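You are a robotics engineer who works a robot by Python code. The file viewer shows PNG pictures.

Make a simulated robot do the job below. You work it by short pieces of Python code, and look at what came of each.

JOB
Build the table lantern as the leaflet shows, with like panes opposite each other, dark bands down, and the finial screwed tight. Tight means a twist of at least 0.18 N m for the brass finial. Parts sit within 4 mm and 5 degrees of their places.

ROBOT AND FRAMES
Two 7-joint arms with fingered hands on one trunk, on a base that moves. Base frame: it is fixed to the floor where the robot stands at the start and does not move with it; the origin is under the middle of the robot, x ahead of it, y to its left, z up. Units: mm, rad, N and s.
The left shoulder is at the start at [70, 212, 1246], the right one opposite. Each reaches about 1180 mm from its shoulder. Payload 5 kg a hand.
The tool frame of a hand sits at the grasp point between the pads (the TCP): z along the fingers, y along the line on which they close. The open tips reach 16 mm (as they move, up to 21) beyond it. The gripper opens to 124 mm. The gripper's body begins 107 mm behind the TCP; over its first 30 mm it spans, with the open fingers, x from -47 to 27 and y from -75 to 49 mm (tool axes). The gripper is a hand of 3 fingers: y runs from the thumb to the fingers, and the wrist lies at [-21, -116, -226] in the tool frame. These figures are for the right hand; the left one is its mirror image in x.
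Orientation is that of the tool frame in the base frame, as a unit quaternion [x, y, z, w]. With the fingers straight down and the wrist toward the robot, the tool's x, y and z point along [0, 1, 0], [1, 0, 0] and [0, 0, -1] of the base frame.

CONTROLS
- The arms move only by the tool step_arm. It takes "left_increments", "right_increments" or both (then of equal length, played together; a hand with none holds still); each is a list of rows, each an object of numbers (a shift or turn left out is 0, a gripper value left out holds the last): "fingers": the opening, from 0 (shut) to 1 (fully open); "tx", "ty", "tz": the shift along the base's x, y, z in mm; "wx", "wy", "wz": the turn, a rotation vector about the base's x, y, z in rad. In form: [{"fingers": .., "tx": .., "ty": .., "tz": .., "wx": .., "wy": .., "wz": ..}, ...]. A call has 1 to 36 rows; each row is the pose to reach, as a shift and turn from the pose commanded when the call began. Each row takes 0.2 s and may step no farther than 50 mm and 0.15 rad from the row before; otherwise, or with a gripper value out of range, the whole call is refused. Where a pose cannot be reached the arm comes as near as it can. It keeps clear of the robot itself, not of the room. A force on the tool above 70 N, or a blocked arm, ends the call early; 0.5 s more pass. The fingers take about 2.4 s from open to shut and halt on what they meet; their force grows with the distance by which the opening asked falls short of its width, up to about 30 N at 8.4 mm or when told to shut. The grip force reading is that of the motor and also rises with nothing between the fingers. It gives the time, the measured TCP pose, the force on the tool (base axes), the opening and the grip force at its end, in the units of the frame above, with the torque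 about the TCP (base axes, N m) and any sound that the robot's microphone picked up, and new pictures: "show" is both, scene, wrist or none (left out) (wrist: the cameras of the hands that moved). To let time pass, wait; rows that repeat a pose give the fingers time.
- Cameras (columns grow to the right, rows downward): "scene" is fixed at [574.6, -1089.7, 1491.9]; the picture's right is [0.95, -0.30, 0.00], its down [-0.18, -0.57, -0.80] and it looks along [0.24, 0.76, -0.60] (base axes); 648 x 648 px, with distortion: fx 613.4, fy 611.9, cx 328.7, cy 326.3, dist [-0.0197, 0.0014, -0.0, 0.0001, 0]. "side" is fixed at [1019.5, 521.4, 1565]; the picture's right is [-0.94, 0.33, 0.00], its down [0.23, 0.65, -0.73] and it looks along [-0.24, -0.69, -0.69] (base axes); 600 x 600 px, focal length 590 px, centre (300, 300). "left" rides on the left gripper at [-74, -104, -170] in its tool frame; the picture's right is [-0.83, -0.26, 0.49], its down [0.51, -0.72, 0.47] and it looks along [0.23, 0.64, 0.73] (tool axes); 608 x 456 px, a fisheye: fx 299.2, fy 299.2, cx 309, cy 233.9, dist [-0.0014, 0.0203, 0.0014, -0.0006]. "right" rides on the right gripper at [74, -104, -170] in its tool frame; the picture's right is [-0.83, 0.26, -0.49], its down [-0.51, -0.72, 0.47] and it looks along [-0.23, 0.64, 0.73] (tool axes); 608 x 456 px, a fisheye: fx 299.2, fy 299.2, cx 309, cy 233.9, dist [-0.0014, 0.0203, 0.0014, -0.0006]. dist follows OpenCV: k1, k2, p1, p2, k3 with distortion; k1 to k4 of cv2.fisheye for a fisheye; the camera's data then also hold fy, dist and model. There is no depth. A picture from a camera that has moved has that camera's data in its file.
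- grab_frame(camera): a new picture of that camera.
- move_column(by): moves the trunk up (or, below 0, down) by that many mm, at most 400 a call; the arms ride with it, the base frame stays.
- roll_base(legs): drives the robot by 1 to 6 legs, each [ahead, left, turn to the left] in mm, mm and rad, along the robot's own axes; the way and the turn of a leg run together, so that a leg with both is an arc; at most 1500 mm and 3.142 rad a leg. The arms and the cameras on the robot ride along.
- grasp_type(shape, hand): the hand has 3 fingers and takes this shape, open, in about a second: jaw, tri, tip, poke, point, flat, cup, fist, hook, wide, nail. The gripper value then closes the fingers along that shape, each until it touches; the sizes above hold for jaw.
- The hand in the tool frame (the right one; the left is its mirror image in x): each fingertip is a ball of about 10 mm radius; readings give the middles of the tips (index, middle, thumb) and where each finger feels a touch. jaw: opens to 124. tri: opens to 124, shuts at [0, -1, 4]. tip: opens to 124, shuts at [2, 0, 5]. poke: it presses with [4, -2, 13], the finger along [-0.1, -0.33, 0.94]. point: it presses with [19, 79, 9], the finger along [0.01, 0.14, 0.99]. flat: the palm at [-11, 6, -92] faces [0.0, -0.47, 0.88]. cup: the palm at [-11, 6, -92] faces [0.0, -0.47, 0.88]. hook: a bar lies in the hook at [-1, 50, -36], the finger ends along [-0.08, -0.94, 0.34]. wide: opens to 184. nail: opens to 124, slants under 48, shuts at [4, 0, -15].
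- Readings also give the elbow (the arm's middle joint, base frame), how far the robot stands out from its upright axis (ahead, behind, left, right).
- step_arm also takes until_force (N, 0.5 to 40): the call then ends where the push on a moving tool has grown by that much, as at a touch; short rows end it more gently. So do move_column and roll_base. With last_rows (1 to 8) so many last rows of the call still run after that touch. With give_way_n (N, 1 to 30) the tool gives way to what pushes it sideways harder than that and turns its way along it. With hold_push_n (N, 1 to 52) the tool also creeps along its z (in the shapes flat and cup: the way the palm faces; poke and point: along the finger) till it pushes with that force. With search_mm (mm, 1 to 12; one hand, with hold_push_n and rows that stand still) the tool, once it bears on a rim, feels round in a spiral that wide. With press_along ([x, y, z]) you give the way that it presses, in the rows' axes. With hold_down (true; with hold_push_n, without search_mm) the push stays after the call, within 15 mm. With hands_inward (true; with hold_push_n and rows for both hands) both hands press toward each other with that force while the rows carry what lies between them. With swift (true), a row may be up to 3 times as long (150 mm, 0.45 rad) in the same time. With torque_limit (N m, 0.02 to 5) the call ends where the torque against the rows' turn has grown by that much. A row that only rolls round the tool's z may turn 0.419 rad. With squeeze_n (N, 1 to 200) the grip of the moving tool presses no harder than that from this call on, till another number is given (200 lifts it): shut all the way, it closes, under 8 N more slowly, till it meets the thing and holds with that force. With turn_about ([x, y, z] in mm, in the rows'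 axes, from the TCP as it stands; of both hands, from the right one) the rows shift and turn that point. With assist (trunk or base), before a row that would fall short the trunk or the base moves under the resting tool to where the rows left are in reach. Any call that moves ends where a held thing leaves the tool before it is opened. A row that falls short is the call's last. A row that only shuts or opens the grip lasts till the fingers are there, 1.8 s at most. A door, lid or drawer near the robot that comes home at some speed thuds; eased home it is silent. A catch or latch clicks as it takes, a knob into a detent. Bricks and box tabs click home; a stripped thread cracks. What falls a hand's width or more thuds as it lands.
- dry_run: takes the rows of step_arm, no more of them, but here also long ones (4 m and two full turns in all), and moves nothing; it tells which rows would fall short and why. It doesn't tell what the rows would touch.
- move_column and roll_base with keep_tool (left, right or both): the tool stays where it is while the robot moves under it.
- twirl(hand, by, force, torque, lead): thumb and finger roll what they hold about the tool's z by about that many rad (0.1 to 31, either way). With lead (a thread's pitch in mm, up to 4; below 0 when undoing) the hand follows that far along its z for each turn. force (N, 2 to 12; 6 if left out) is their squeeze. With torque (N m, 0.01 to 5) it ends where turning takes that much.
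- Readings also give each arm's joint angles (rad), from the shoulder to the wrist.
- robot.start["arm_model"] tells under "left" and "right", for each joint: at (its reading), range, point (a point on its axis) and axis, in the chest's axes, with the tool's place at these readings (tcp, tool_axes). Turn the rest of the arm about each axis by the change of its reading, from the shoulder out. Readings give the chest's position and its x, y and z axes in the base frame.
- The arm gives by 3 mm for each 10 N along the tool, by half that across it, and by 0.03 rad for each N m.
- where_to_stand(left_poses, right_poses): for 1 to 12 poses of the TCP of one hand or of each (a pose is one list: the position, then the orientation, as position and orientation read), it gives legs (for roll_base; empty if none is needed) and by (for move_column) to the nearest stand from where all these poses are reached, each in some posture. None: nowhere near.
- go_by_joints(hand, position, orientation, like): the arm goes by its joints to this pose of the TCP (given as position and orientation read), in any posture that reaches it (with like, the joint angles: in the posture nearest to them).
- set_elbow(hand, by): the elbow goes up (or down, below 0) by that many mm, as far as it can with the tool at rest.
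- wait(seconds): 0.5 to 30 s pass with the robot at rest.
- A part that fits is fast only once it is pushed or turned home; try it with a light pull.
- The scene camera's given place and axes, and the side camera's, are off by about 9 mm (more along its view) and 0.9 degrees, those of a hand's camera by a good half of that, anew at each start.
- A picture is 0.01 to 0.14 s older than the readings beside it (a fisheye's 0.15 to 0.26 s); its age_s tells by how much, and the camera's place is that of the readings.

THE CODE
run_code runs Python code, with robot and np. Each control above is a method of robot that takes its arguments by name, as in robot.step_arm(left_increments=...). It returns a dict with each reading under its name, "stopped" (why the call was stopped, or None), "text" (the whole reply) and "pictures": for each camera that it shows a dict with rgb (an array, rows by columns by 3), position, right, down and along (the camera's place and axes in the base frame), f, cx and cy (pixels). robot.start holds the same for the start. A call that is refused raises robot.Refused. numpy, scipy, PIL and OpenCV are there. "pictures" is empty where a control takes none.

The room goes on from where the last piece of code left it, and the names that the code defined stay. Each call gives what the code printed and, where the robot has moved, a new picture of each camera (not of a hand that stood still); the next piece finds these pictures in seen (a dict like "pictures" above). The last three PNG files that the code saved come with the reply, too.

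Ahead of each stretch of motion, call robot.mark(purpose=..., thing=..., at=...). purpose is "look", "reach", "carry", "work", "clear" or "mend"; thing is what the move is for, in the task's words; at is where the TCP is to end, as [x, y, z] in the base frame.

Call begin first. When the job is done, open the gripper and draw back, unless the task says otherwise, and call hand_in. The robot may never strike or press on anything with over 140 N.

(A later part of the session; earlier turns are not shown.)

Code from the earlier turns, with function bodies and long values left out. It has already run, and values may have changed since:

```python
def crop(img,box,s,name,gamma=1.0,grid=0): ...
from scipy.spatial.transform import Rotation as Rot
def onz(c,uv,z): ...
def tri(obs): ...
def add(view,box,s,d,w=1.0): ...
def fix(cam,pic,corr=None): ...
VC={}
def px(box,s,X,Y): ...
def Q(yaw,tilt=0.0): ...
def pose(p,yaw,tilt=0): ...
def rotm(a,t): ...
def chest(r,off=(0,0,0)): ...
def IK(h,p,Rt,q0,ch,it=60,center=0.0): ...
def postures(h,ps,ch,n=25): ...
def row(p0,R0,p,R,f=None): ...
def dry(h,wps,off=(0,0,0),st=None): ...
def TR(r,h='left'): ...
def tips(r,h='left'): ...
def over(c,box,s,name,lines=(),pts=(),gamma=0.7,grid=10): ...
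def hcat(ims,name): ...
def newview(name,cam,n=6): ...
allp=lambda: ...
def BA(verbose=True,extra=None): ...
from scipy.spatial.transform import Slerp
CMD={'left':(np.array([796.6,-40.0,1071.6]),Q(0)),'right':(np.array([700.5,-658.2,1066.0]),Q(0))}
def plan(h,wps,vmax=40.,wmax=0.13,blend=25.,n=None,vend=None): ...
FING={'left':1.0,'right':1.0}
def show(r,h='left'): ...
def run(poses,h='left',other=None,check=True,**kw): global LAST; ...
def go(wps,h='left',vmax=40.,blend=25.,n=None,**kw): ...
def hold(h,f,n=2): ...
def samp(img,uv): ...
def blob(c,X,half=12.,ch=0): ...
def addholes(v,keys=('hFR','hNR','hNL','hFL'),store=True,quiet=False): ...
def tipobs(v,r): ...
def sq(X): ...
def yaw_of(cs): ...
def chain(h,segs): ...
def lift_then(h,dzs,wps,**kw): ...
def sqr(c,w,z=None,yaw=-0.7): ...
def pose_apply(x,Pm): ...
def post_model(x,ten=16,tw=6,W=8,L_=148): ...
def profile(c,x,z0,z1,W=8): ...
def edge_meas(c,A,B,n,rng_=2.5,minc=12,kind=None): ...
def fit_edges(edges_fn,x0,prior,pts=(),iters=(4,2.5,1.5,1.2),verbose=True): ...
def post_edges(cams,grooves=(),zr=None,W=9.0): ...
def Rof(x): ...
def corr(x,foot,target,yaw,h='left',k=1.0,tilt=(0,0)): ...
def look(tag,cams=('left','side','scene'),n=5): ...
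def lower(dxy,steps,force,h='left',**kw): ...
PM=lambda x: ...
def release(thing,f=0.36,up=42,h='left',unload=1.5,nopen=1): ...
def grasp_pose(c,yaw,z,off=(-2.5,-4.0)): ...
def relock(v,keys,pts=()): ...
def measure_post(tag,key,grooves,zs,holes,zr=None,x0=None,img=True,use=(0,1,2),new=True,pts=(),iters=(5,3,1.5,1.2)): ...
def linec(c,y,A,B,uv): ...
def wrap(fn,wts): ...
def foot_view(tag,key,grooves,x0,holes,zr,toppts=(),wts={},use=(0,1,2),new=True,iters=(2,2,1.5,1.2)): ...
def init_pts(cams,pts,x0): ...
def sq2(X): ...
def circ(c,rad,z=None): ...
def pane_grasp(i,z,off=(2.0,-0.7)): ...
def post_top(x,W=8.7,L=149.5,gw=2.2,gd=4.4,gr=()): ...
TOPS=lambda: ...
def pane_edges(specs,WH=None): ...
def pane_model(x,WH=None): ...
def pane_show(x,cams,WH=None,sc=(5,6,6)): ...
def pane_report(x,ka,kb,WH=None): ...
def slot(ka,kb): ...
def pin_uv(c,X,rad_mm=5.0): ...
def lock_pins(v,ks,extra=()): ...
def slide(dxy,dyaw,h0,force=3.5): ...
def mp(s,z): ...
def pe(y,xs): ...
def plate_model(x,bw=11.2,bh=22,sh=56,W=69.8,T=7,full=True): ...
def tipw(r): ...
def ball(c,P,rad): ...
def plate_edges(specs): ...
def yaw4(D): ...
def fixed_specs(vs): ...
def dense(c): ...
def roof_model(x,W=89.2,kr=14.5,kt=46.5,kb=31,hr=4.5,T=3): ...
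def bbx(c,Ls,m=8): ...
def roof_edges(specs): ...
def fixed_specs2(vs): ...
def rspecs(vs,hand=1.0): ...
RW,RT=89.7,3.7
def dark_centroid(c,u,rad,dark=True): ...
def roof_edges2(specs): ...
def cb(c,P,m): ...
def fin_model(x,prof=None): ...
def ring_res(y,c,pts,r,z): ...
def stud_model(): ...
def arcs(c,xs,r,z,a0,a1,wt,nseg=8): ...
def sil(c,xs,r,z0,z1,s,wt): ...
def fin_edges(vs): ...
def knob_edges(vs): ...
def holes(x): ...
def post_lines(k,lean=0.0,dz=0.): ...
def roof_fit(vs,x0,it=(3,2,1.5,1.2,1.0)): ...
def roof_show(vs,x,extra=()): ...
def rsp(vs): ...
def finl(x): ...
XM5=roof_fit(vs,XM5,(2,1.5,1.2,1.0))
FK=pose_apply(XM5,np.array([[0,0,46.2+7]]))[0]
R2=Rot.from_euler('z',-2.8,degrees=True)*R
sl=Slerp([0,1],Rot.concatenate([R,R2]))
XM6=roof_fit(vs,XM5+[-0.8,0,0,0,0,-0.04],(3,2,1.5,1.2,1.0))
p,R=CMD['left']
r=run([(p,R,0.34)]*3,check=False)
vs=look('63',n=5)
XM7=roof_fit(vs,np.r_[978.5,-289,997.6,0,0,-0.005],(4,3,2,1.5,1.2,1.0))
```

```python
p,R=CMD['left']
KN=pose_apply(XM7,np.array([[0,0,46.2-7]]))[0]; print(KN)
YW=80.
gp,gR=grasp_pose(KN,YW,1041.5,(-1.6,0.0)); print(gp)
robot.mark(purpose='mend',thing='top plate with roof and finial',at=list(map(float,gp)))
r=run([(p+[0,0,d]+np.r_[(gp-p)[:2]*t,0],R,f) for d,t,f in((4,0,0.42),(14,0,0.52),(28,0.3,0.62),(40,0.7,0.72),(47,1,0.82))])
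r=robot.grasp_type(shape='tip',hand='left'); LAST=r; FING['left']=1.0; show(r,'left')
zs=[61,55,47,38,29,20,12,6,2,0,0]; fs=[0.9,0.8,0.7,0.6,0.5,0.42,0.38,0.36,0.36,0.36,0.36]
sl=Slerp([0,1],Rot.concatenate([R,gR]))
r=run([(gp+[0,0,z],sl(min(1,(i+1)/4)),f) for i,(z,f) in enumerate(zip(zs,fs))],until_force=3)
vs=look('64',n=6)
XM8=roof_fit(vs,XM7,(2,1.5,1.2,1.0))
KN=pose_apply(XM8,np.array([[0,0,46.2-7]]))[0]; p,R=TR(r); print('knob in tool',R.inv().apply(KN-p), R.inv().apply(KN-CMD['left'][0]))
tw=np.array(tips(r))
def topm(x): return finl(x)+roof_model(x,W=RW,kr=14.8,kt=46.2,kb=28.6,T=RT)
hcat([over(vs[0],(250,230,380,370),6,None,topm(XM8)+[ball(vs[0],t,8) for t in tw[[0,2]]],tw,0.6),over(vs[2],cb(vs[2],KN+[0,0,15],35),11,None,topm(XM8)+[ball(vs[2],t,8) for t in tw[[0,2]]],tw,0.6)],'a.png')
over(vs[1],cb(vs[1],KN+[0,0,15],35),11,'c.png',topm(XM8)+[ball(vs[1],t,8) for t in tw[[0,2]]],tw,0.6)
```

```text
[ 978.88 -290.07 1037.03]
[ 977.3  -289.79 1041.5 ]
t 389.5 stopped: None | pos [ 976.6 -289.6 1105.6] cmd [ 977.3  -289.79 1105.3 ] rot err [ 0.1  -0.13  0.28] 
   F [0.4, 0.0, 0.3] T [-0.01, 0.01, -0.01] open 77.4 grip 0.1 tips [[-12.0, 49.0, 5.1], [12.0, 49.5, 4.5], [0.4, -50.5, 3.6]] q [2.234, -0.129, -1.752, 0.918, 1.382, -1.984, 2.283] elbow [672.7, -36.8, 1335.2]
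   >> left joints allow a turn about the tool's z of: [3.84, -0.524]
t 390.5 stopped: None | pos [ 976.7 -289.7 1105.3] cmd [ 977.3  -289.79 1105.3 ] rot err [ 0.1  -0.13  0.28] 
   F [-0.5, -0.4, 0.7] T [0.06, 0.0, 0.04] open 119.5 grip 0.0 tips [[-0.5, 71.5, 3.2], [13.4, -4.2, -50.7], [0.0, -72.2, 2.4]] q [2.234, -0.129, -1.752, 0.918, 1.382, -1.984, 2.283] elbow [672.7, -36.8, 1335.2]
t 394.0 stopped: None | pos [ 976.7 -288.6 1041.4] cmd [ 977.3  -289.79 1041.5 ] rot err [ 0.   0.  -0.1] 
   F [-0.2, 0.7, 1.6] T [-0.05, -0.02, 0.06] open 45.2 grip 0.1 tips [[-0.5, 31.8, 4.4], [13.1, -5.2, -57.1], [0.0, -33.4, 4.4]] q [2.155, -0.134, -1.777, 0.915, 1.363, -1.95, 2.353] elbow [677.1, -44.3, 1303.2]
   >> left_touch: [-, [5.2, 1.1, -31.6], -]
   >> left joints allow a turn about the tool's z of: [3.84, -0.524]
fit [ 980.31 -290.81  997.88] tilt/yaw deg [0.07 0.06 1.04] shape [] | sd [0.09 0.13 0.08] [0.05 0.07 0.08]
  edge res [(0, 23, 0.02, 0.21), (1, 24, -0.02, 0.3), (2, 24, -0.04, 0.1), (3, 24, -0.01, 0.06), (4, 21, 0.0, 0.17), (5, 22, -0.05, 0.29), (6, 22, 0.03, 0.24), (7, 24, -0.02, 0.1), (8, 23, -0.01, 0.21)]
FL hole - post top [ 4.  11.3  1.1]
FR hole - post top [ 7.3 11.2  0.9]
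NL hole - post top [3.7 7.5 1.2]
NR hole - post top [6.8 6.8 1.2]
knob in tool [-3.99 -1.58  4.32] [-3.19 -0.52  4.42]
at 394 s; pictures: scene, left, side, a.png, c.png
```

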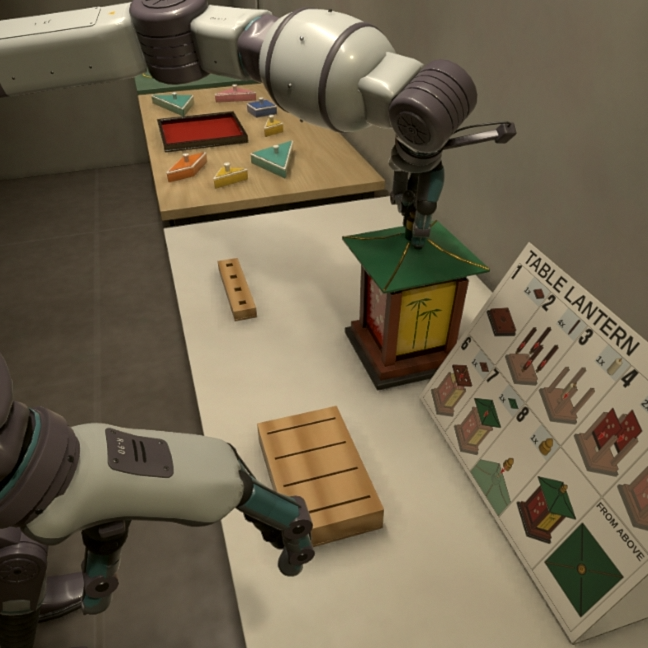

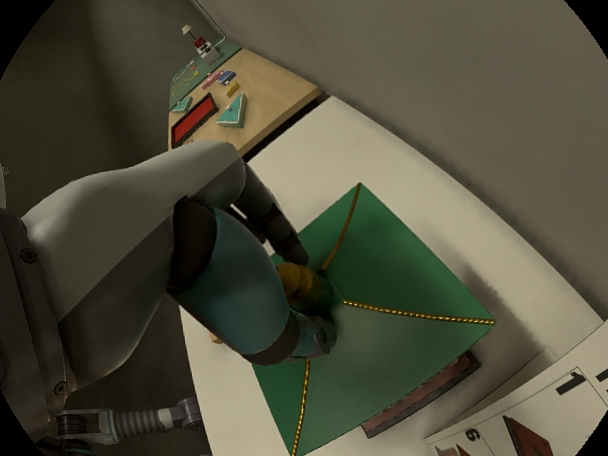

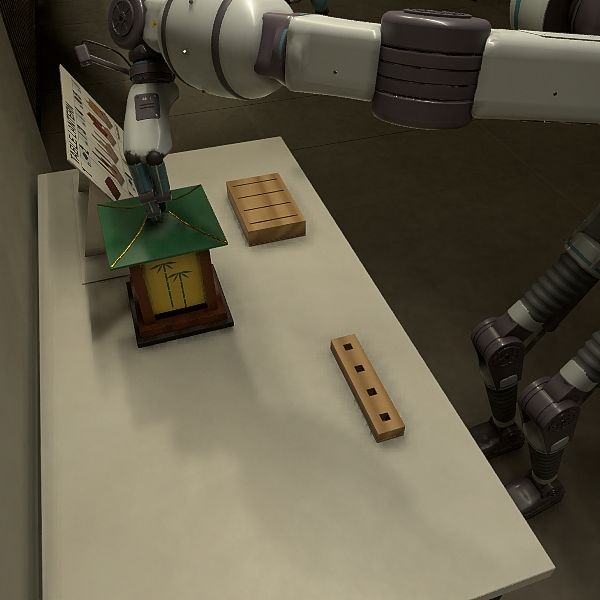

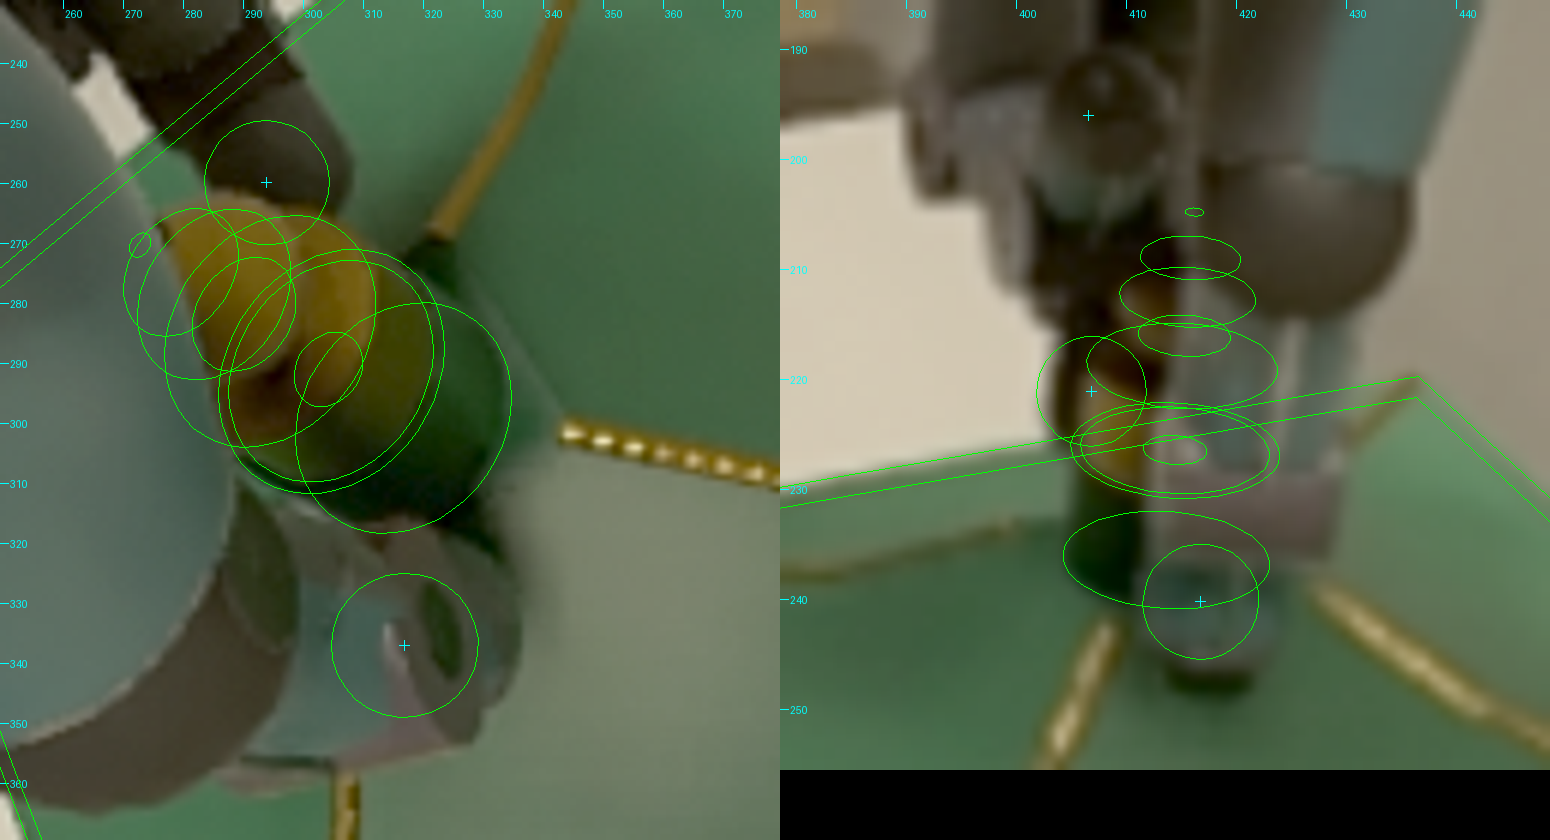

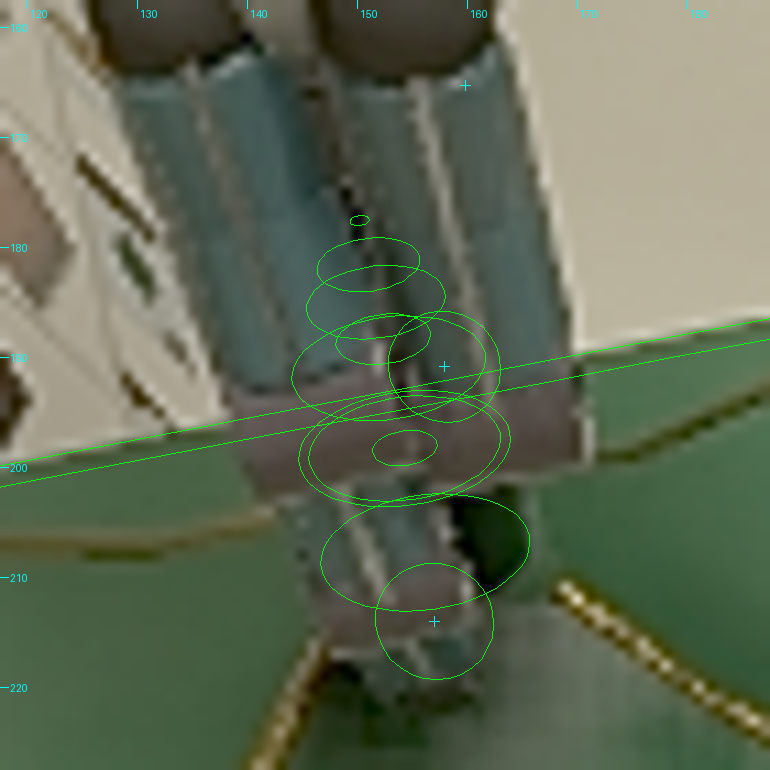

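```python
p,R=CMD['left']
r=run([(p+[0,-0.6,0.5],R,0.275)]*3)
vs=look('65',n=6)
XM8=roof_fit(vs,XM8,(2,1.5,1.2,1.0))
KN=pose_apply(XM8,np.array([[0,0,46.2-7]]))[0]; p,R=TR(r); print('knob in tool',R.inv().apply(KN-p), R.inv().apply(KN-CMD['left'][0]))
tw=np.array(tips(r))
hcat([over(vs[0],(250,230,380,370),6,None,topm(XM8)+[ball(vs[0],t,8) for t in tw[[0,2]]],tw,0.6),crop(VC['left42']['rgb'],(250,230,380,370),6,None,0.6,10)],'a.png')
```

```text
t 395.2 stopped: None | pos [ 977.4 -288.8 1039.6] cmd [ 977.3  -290.39 1042.  ] rot err [ 0.   0.  -0.1] 
   F [-0.6, 0.2, 0.1] T [0.0, -0.02, 0.04] open 34.1 grip 0.0 tips [[-0.7, 26.6, 5.1], [13.4, -4.3, -58.0], [-0.3, -28.7, 4.0]] q [2.155, -0.134, -1.777, 0.915, 1.363, -1.95, 2.354] elbow [677.1, -44.3, 1303.2]
   >> left_mean force: [-0.19, 0.71, 0.26]
   >> left_touch: [-, [6.1, 1.7, -31.2], -]
   >> left joints allow a turn about the tool's z of: [3.84, -0.524]
fit [ 980.37 -291.44  997.82] tilt/yaw deg [0.04 0.08 1.15] shape [] | sd [0.09 0.13 0.08] [0.06 0.07 0.08]
  edge res [(0, 23, 0.02, 0.22), (1, 24, -0.01, 0.26), (2, 24, -0.08, 0.09), (3, 24, -0.02, 0.07), (4, 21, 0.02, 0.26), (5, 23, 0.01, 0.3), (6, 22, -0.01, 0.27), (7, 24, 0.02, 0.09), (8, 24, -0.03, 0.23)]
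FL hole - post top [ 3.9 10.8  1. ]
FR hole - post top [ 7.5 10.6  0.9]
NL hole - post top [3.7 6.8 1.1]
NR hole - post top [7.  6.1 1.2]
knob in tool [-3.44 -2.09  2.58] [-3.26 -0.51  4.98]
at 395 s; pictures: scene, left, side, a.png
```

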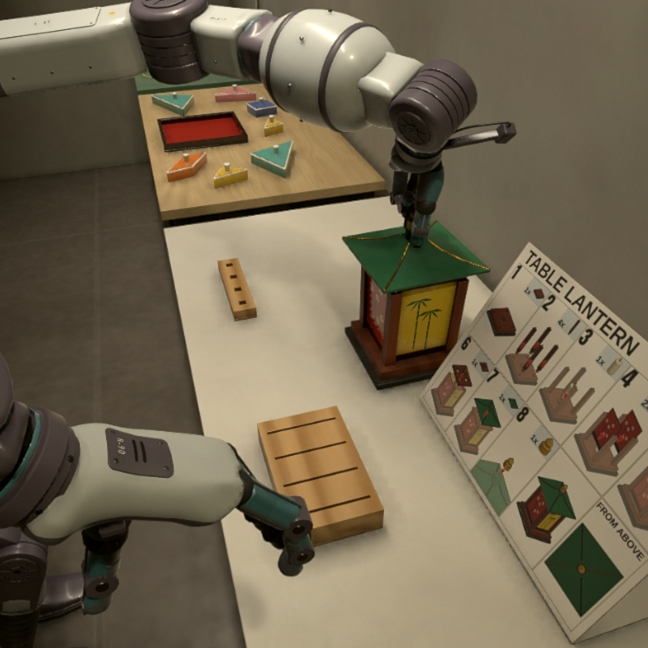

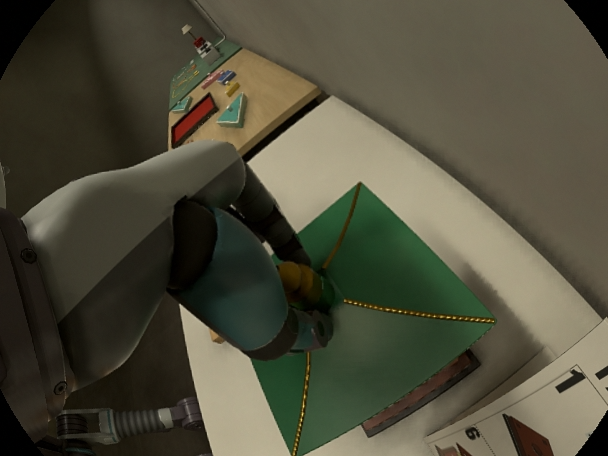

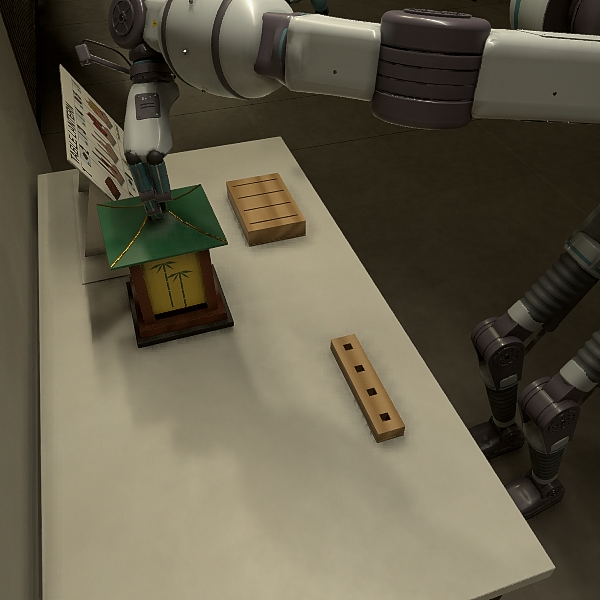

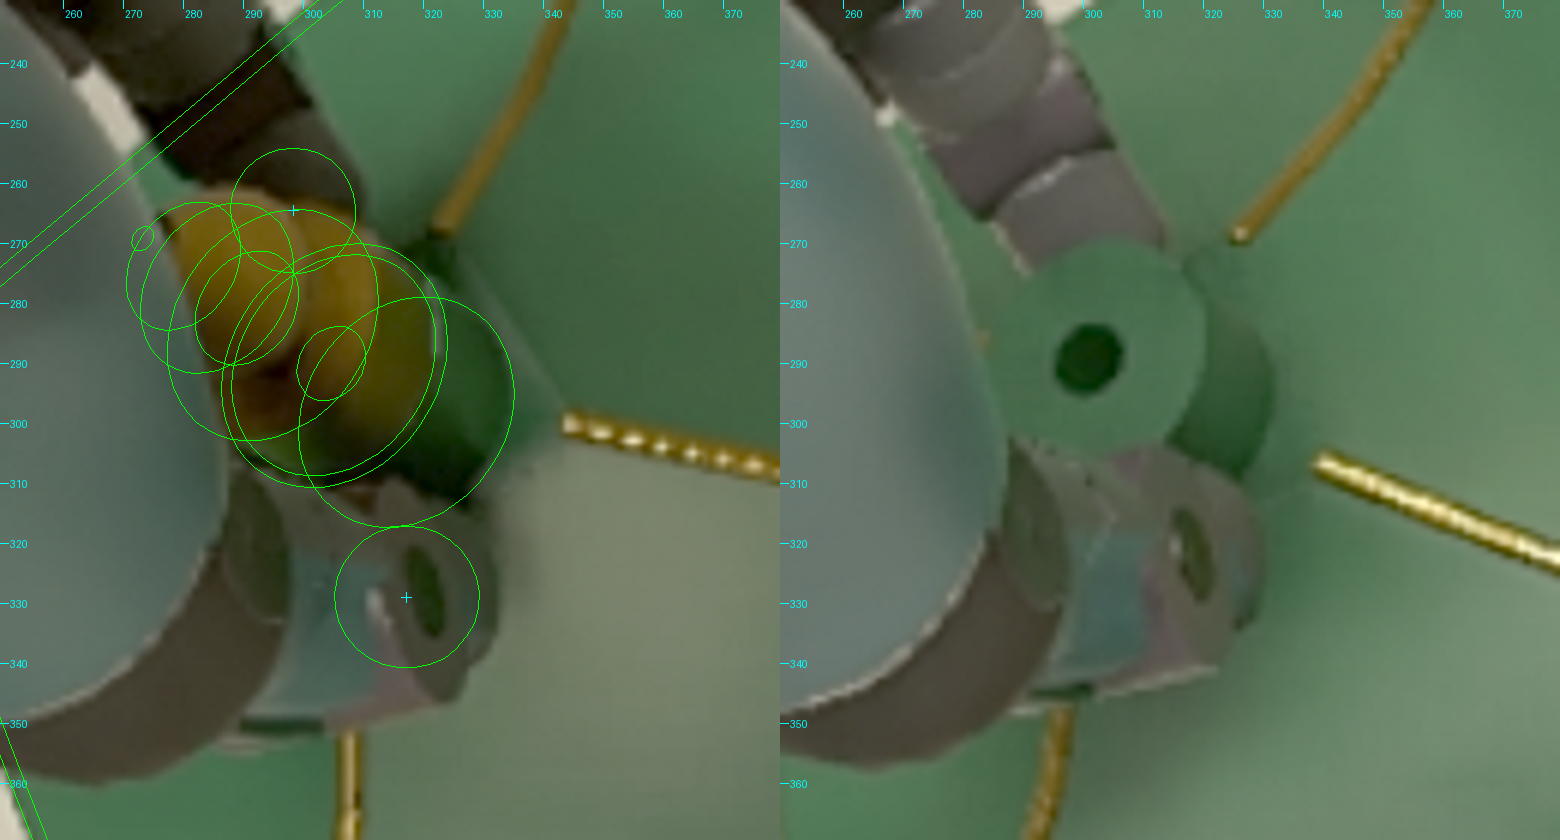

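```python
p,R=CMD['left']
ax=R.apply([0,1,0]); D=Rot.from_rotvec(-np.radians(6)*ax); print(D.apply([0,0,1]))
piv=p+R.apply([-1.5,0,4]); 
def about(D,piv,p,R,t=1.0,sh=np.zeros(3)):
    Dt=Rot.from_rotvec(D.as_rotvec()*t); return piv+Dt.apply(p-piv)+np.array(sh)*t,Dt*R
ps=[(*about(D,piv,p,R,t,[0,0.3,0.5]),0.275) for t in(0.35,0.75,1,1)]
r=run(ps)
vs=look('66',n=6)
XM8=roof_fit(vs,XM8+[-1,0.5,0,0,0,0],(2,1.5,1.2,1.0))
KN=pose_apply(XM8,np.array([[0,0,46.2-7]]))[0]; p,R=TR(r); print('knob in tool',R.inv().apply(KN-p), R.inv().apply(KN-CMD['left'][0]))
tw=np.array(tips(r))
hcat([over(vs[0],(250,230,380,370),6,None,topm(XM8)+[ball(vs[0],t,8) for t in tw[[0,2]]],tw,0.6),over(vs[2],cb(vs[2],KN+[0,0,15],35),11,None,topm(XM8)+[ball(vs[2],t,8) for t in tw[[0,2]]],tw,0.6)],'a.png')
```

```text
[-0.1   0.02  0.99]
t 396.3 stopped: None | pos [ 976.5 -287.5 1041.3] cmd [ 976.9  -290.02 1042.32] rot err [ 0.07 -0.1  -0.22] 
   F [0.3, 0.2, -0.1] T [0.01, -0.02, -0.03] open 33.7 grip 0.1 tips [[-0.7, 26.6, 5.1], [13.1, -4.3, -56.1], [-0.3, -28.7, 4.0]] q [2.162, -0.087, -1.773, 1.038, 1.319, -1.911, 2.471] elbow [680.5, -19.2, 1306.9]
   >> left joints allow a turn about the tool's z of: [4.189, -0.873]
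fit [ 978.95 -290.37  997.84] tilt/yaw deg [-0.04  0.05  1.47] shape [] | sd [0.09 0.13 0.08] [0.05 0.07 0.09]
  edge res [(0, 23, 0.16, 0.28), (1, 24, 0.01, 0.3), (2, 24, -0.04, 0.08), (3, 24, -0.05, 0.08), (4, 17, 0.0, 0.15), (5, 21, -0.06, 0.33), (6, 23, -0.0, 0.22), (7, 24, 0.0, 0.09), (8, 23, 0.0, 0.17)]
FL hole - post top [ 2.2 12.2  0.9]
FR hole - post top [ 6.4 12.   1. ]
NL hole - post top [2.  7.5 1.1]
NR hole - post top [5.9 6.8 1.2]
knob in tool [-2.49 -2.36  4.55] [-1.54  0.04  5.48]
at 396 s; pictures: scene, left, side, a.png
```

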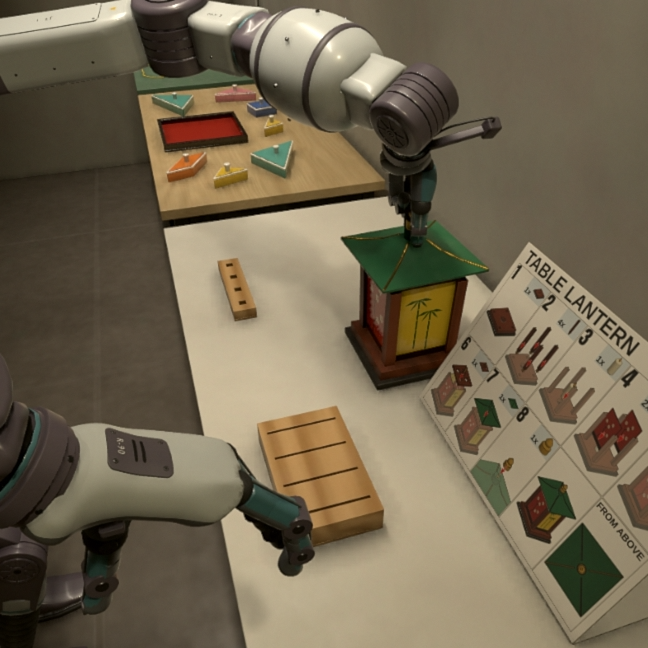

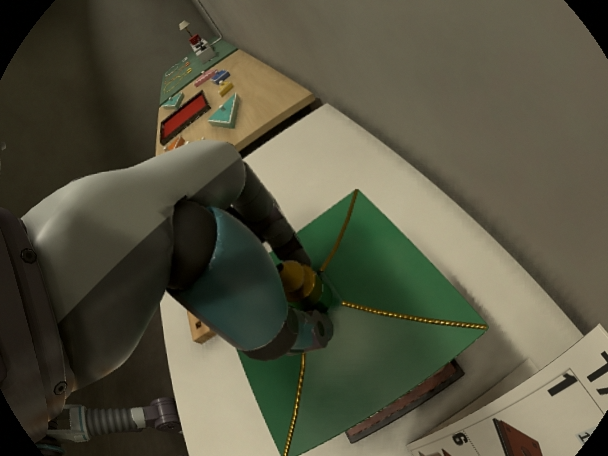

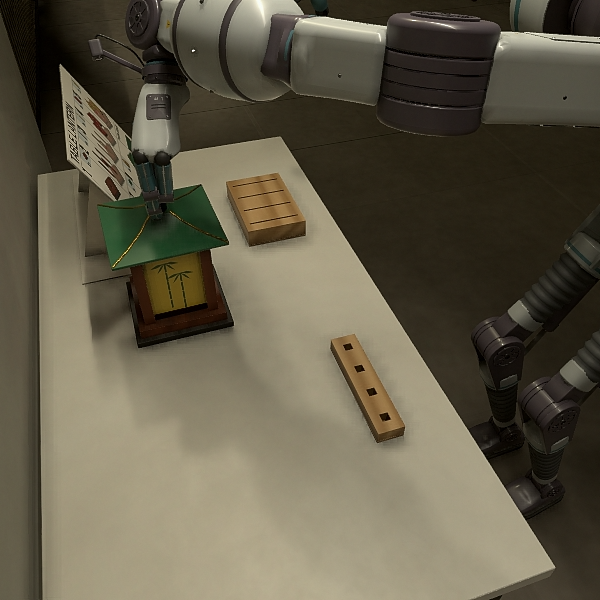

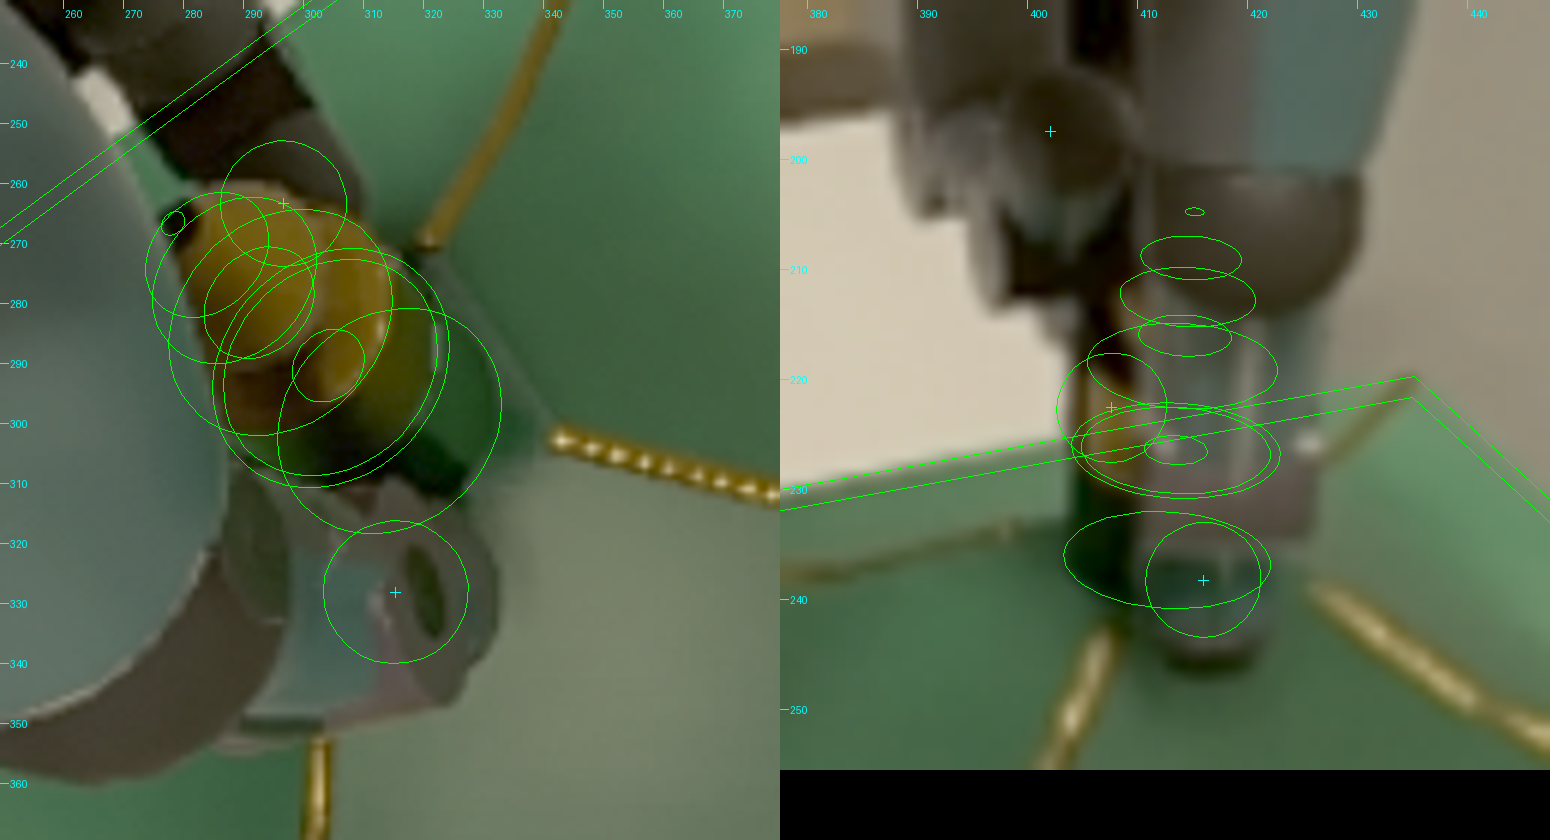

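```python
p,R=CMD['left']
p2=p+[0.7,-0.9,0]
r=run([(p2,R,0.26),(p2,R,0.19),(p2,R,0.19),(p2,R,0.19)],squeeze_n=15)
vs=look('67',n=4)
XM9=roof_fit(vs,XM8,(2,1.5,1.2,1.0))
KN=pose_apply(XM9,np.array([[0,0,46.2-7]]))[0]; p,R=TR(r); print('knob in tool',R.inv().apply(KN-p), R.inv().apply(KN-CMD['left'][0]))
hcat([crop(vs[0]['rgb'],(250,230,380,370),6,None,0.55,10),crop(vs[2]['rgb'],cb(vs[2],KN+[0,0,15],35),11,None,0.55,10)],'a.png')
```

```text
t 398.3 stopped: None | pos [ 976.6 -288.9 1055.4] cmd [ 977.6  -290.92 1042.32] rot err [ 0.02 -0.56 -0.1 ] 
   F [-0.6, -1.5, 28.6] T [0.07, -0.08, 0.02] open 25.6 grip 9.8 tips [[-3.4, 18.3, 3.5], [12.2, -2.1, -67.9], [0.4, -21.3, 2.3]] q [2.175, -0.089, -1.766, 1.031, 1.321, -1.918, 2.466] elbow [680.6, -21.3, 1313.3]
   >> left_mean force: [-0.5, -0.44, 24.31]
   >> left joints allow a turn about the tool's z of: [4.189, -0.873]
fit [ 979.34 -290.48  997.8 ] tilt/yaw deg [0.   0.06 1.08] shape [] | sd [0.09 0.14 0.08] [0.06 0.07 0.09]
  edge res [(0, 23, 0.15, 0.25), (1, 24, -0.0, 0.31), (2, 24, -0.01, 0.09), (3, 24, -0.02, 0.06), (4, 17, -0.03, 0.14), (5, 22, -0.15, 0.34), (6, 16, 0.01, 0.37), (7, 24, 0.01, 0.12), (8, 23, -0.01, 0.19)]
FL hole - post top [ 3.  11.7  0.9]
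FR hole - post top [ 6.4 11.5  0.9]
NL hole - post top [2.7 7.8 1.1]
NR hole - post top [5.9 7.1 1.2]
knob in tool [-0.9  -1.11 18.63] [-1.06  0.73  5.48]
at 400 s; pictures: scene, left, side, a.png
```

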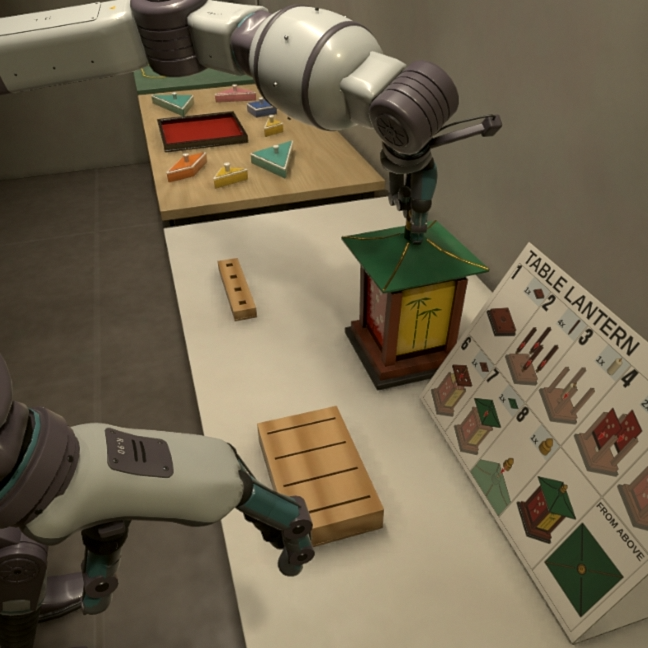

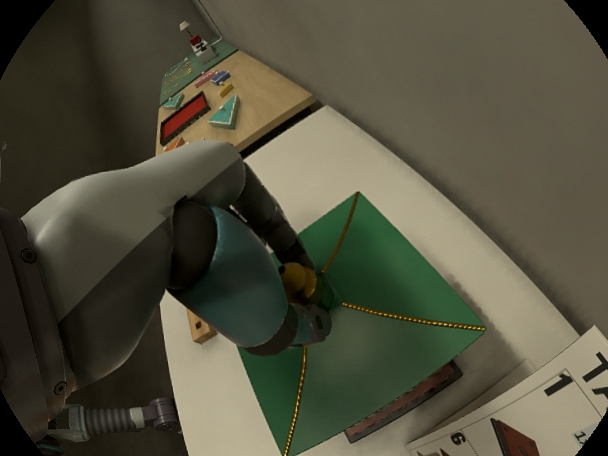

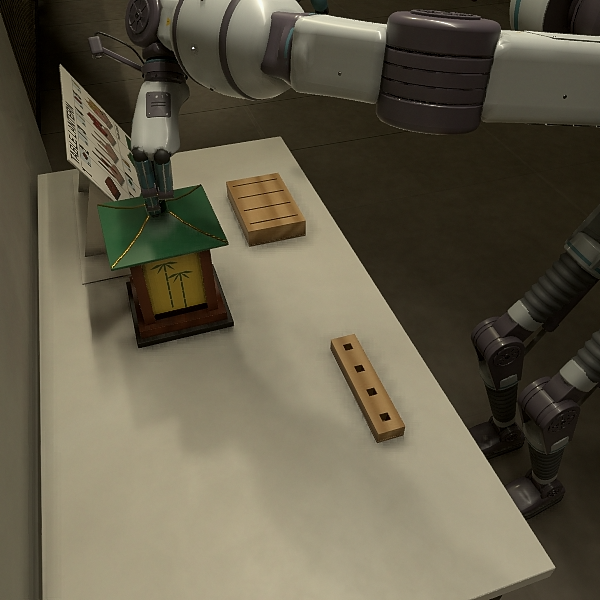

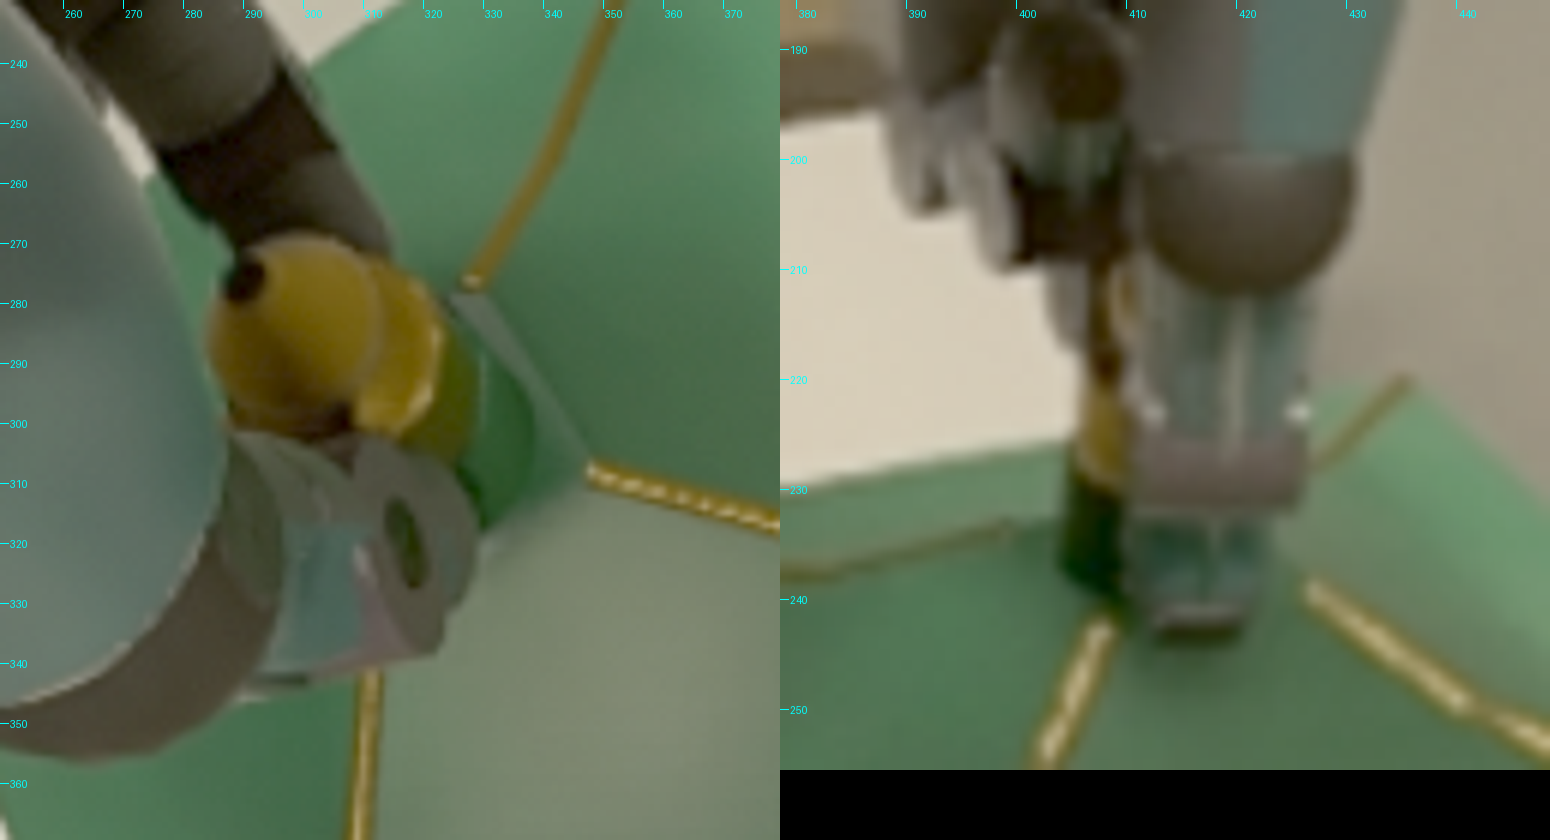

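```python
import inspect
from PIL import Image
ims=[]
for c in ('left','side','scene'):
    g=robot.grab_frame(camera=c)
    pic=g['pictures'][c]
    ims.append(pic)
    print(c,pic['rgb'].shape)
print(g['text'])
Image.fromarray(ims[0]['rgb']).resize((1216,912),Image.LANCZOS).save('/tmp/a.png')
Image.fromarray(ims[1]['rgb']).resize((1200,1200),Image.LANCZOS).save('/tmp/b.png')
Image.fromarray(ims[2]['rgb']).resize((1296,1296),Image.LANCZOS).save('/tmp/c.png')
```

```text
left (456, 608, 3)
side (600, 600, 3)
scene (648, 648, 3)
taken
at 400 s; pictures: a.png, b.png, c.png
```

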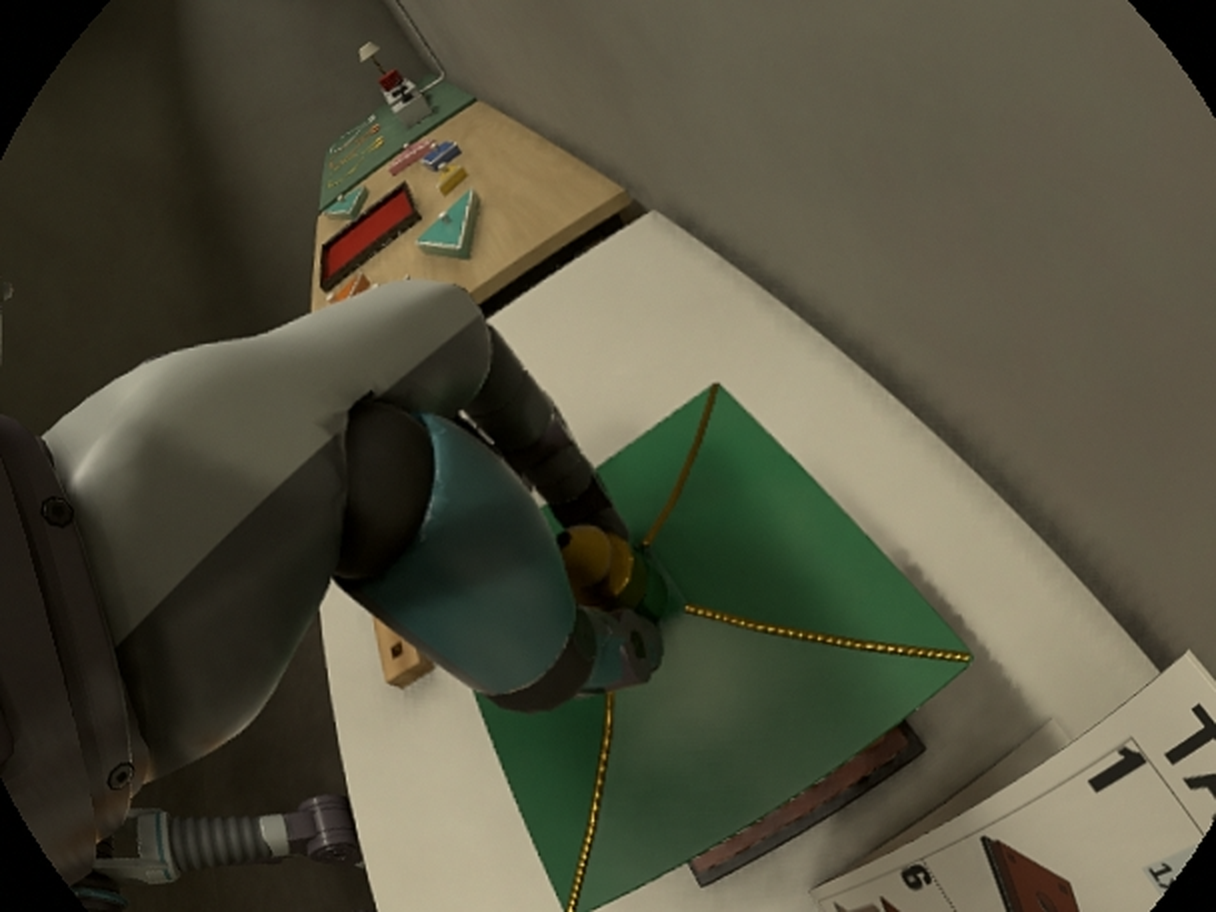

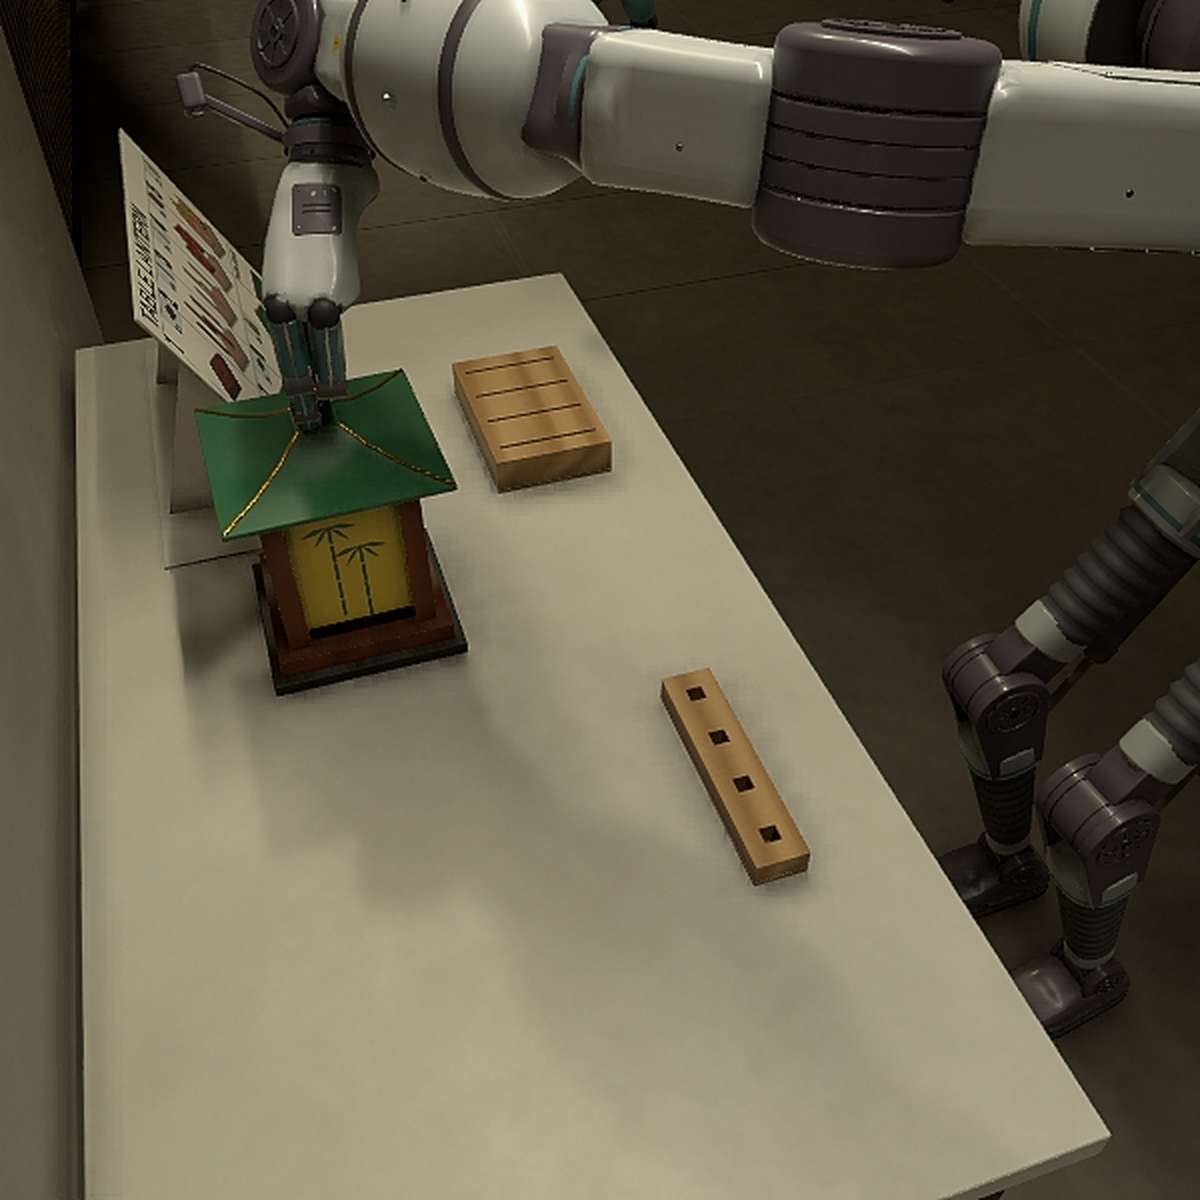

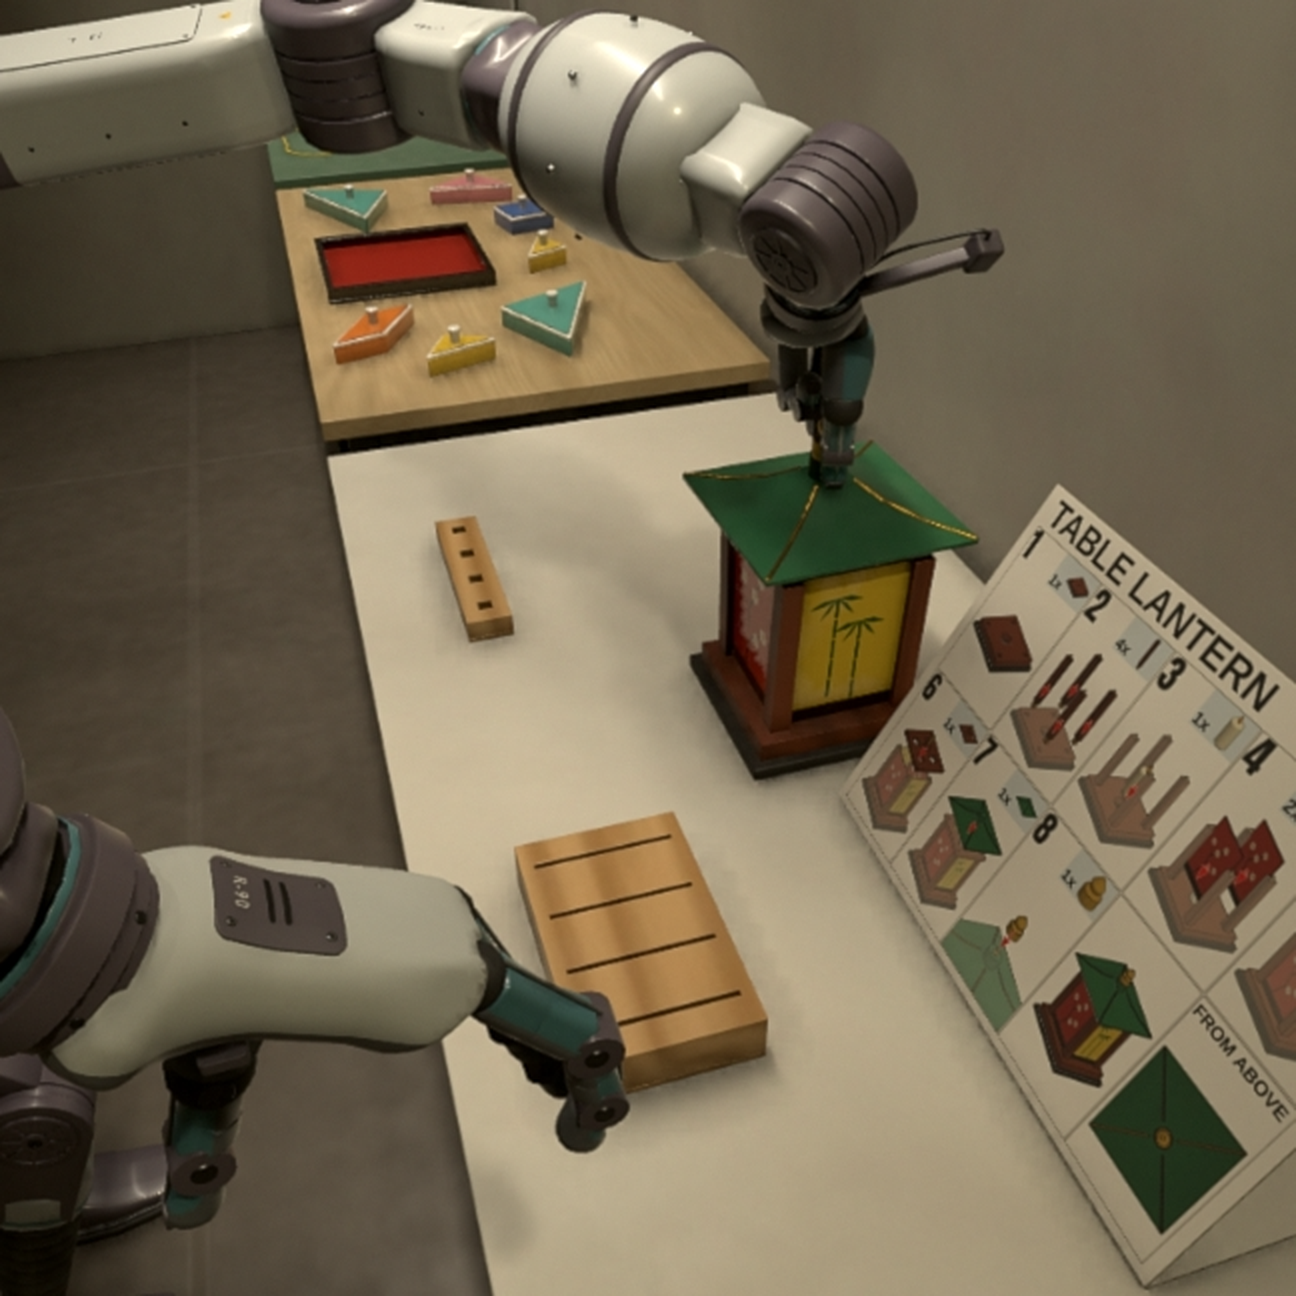

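```python
import cv2
def zoom(c,box,s,n=8):
    a=np.mean([robot.grab_frame(camera=c)['pictures'][c]['rgb'].astype(float) for _ in range(n)],0)
    a=(255*(a/255)**0.6).clip(0,255).astype(np.uint8)
    return Image.fromarray(a).crop(box).resize(((box[2]-box[0])*s,(box[3]-box[1])*s),Image.BICUBIC)
zoom('scene',(375,175,455,265),11).save('/tmp/a.png')
zoom('side',(115,145,195,235),11).save('/tmp/b.png')
zoom('left',(250,230,370,370),7).save('/tmp/c.png')
r=robot.wait(seconds=0.5) if False else None
print(tips(LAST))
```

```text
[[ 983.53 -271.54 1052.35]
 [ 956.65 -287.62 1121.46]
 [ 972.73 -309.84 1053.03]]
at 400 s; pictures: a.png, b.png, c.png
```

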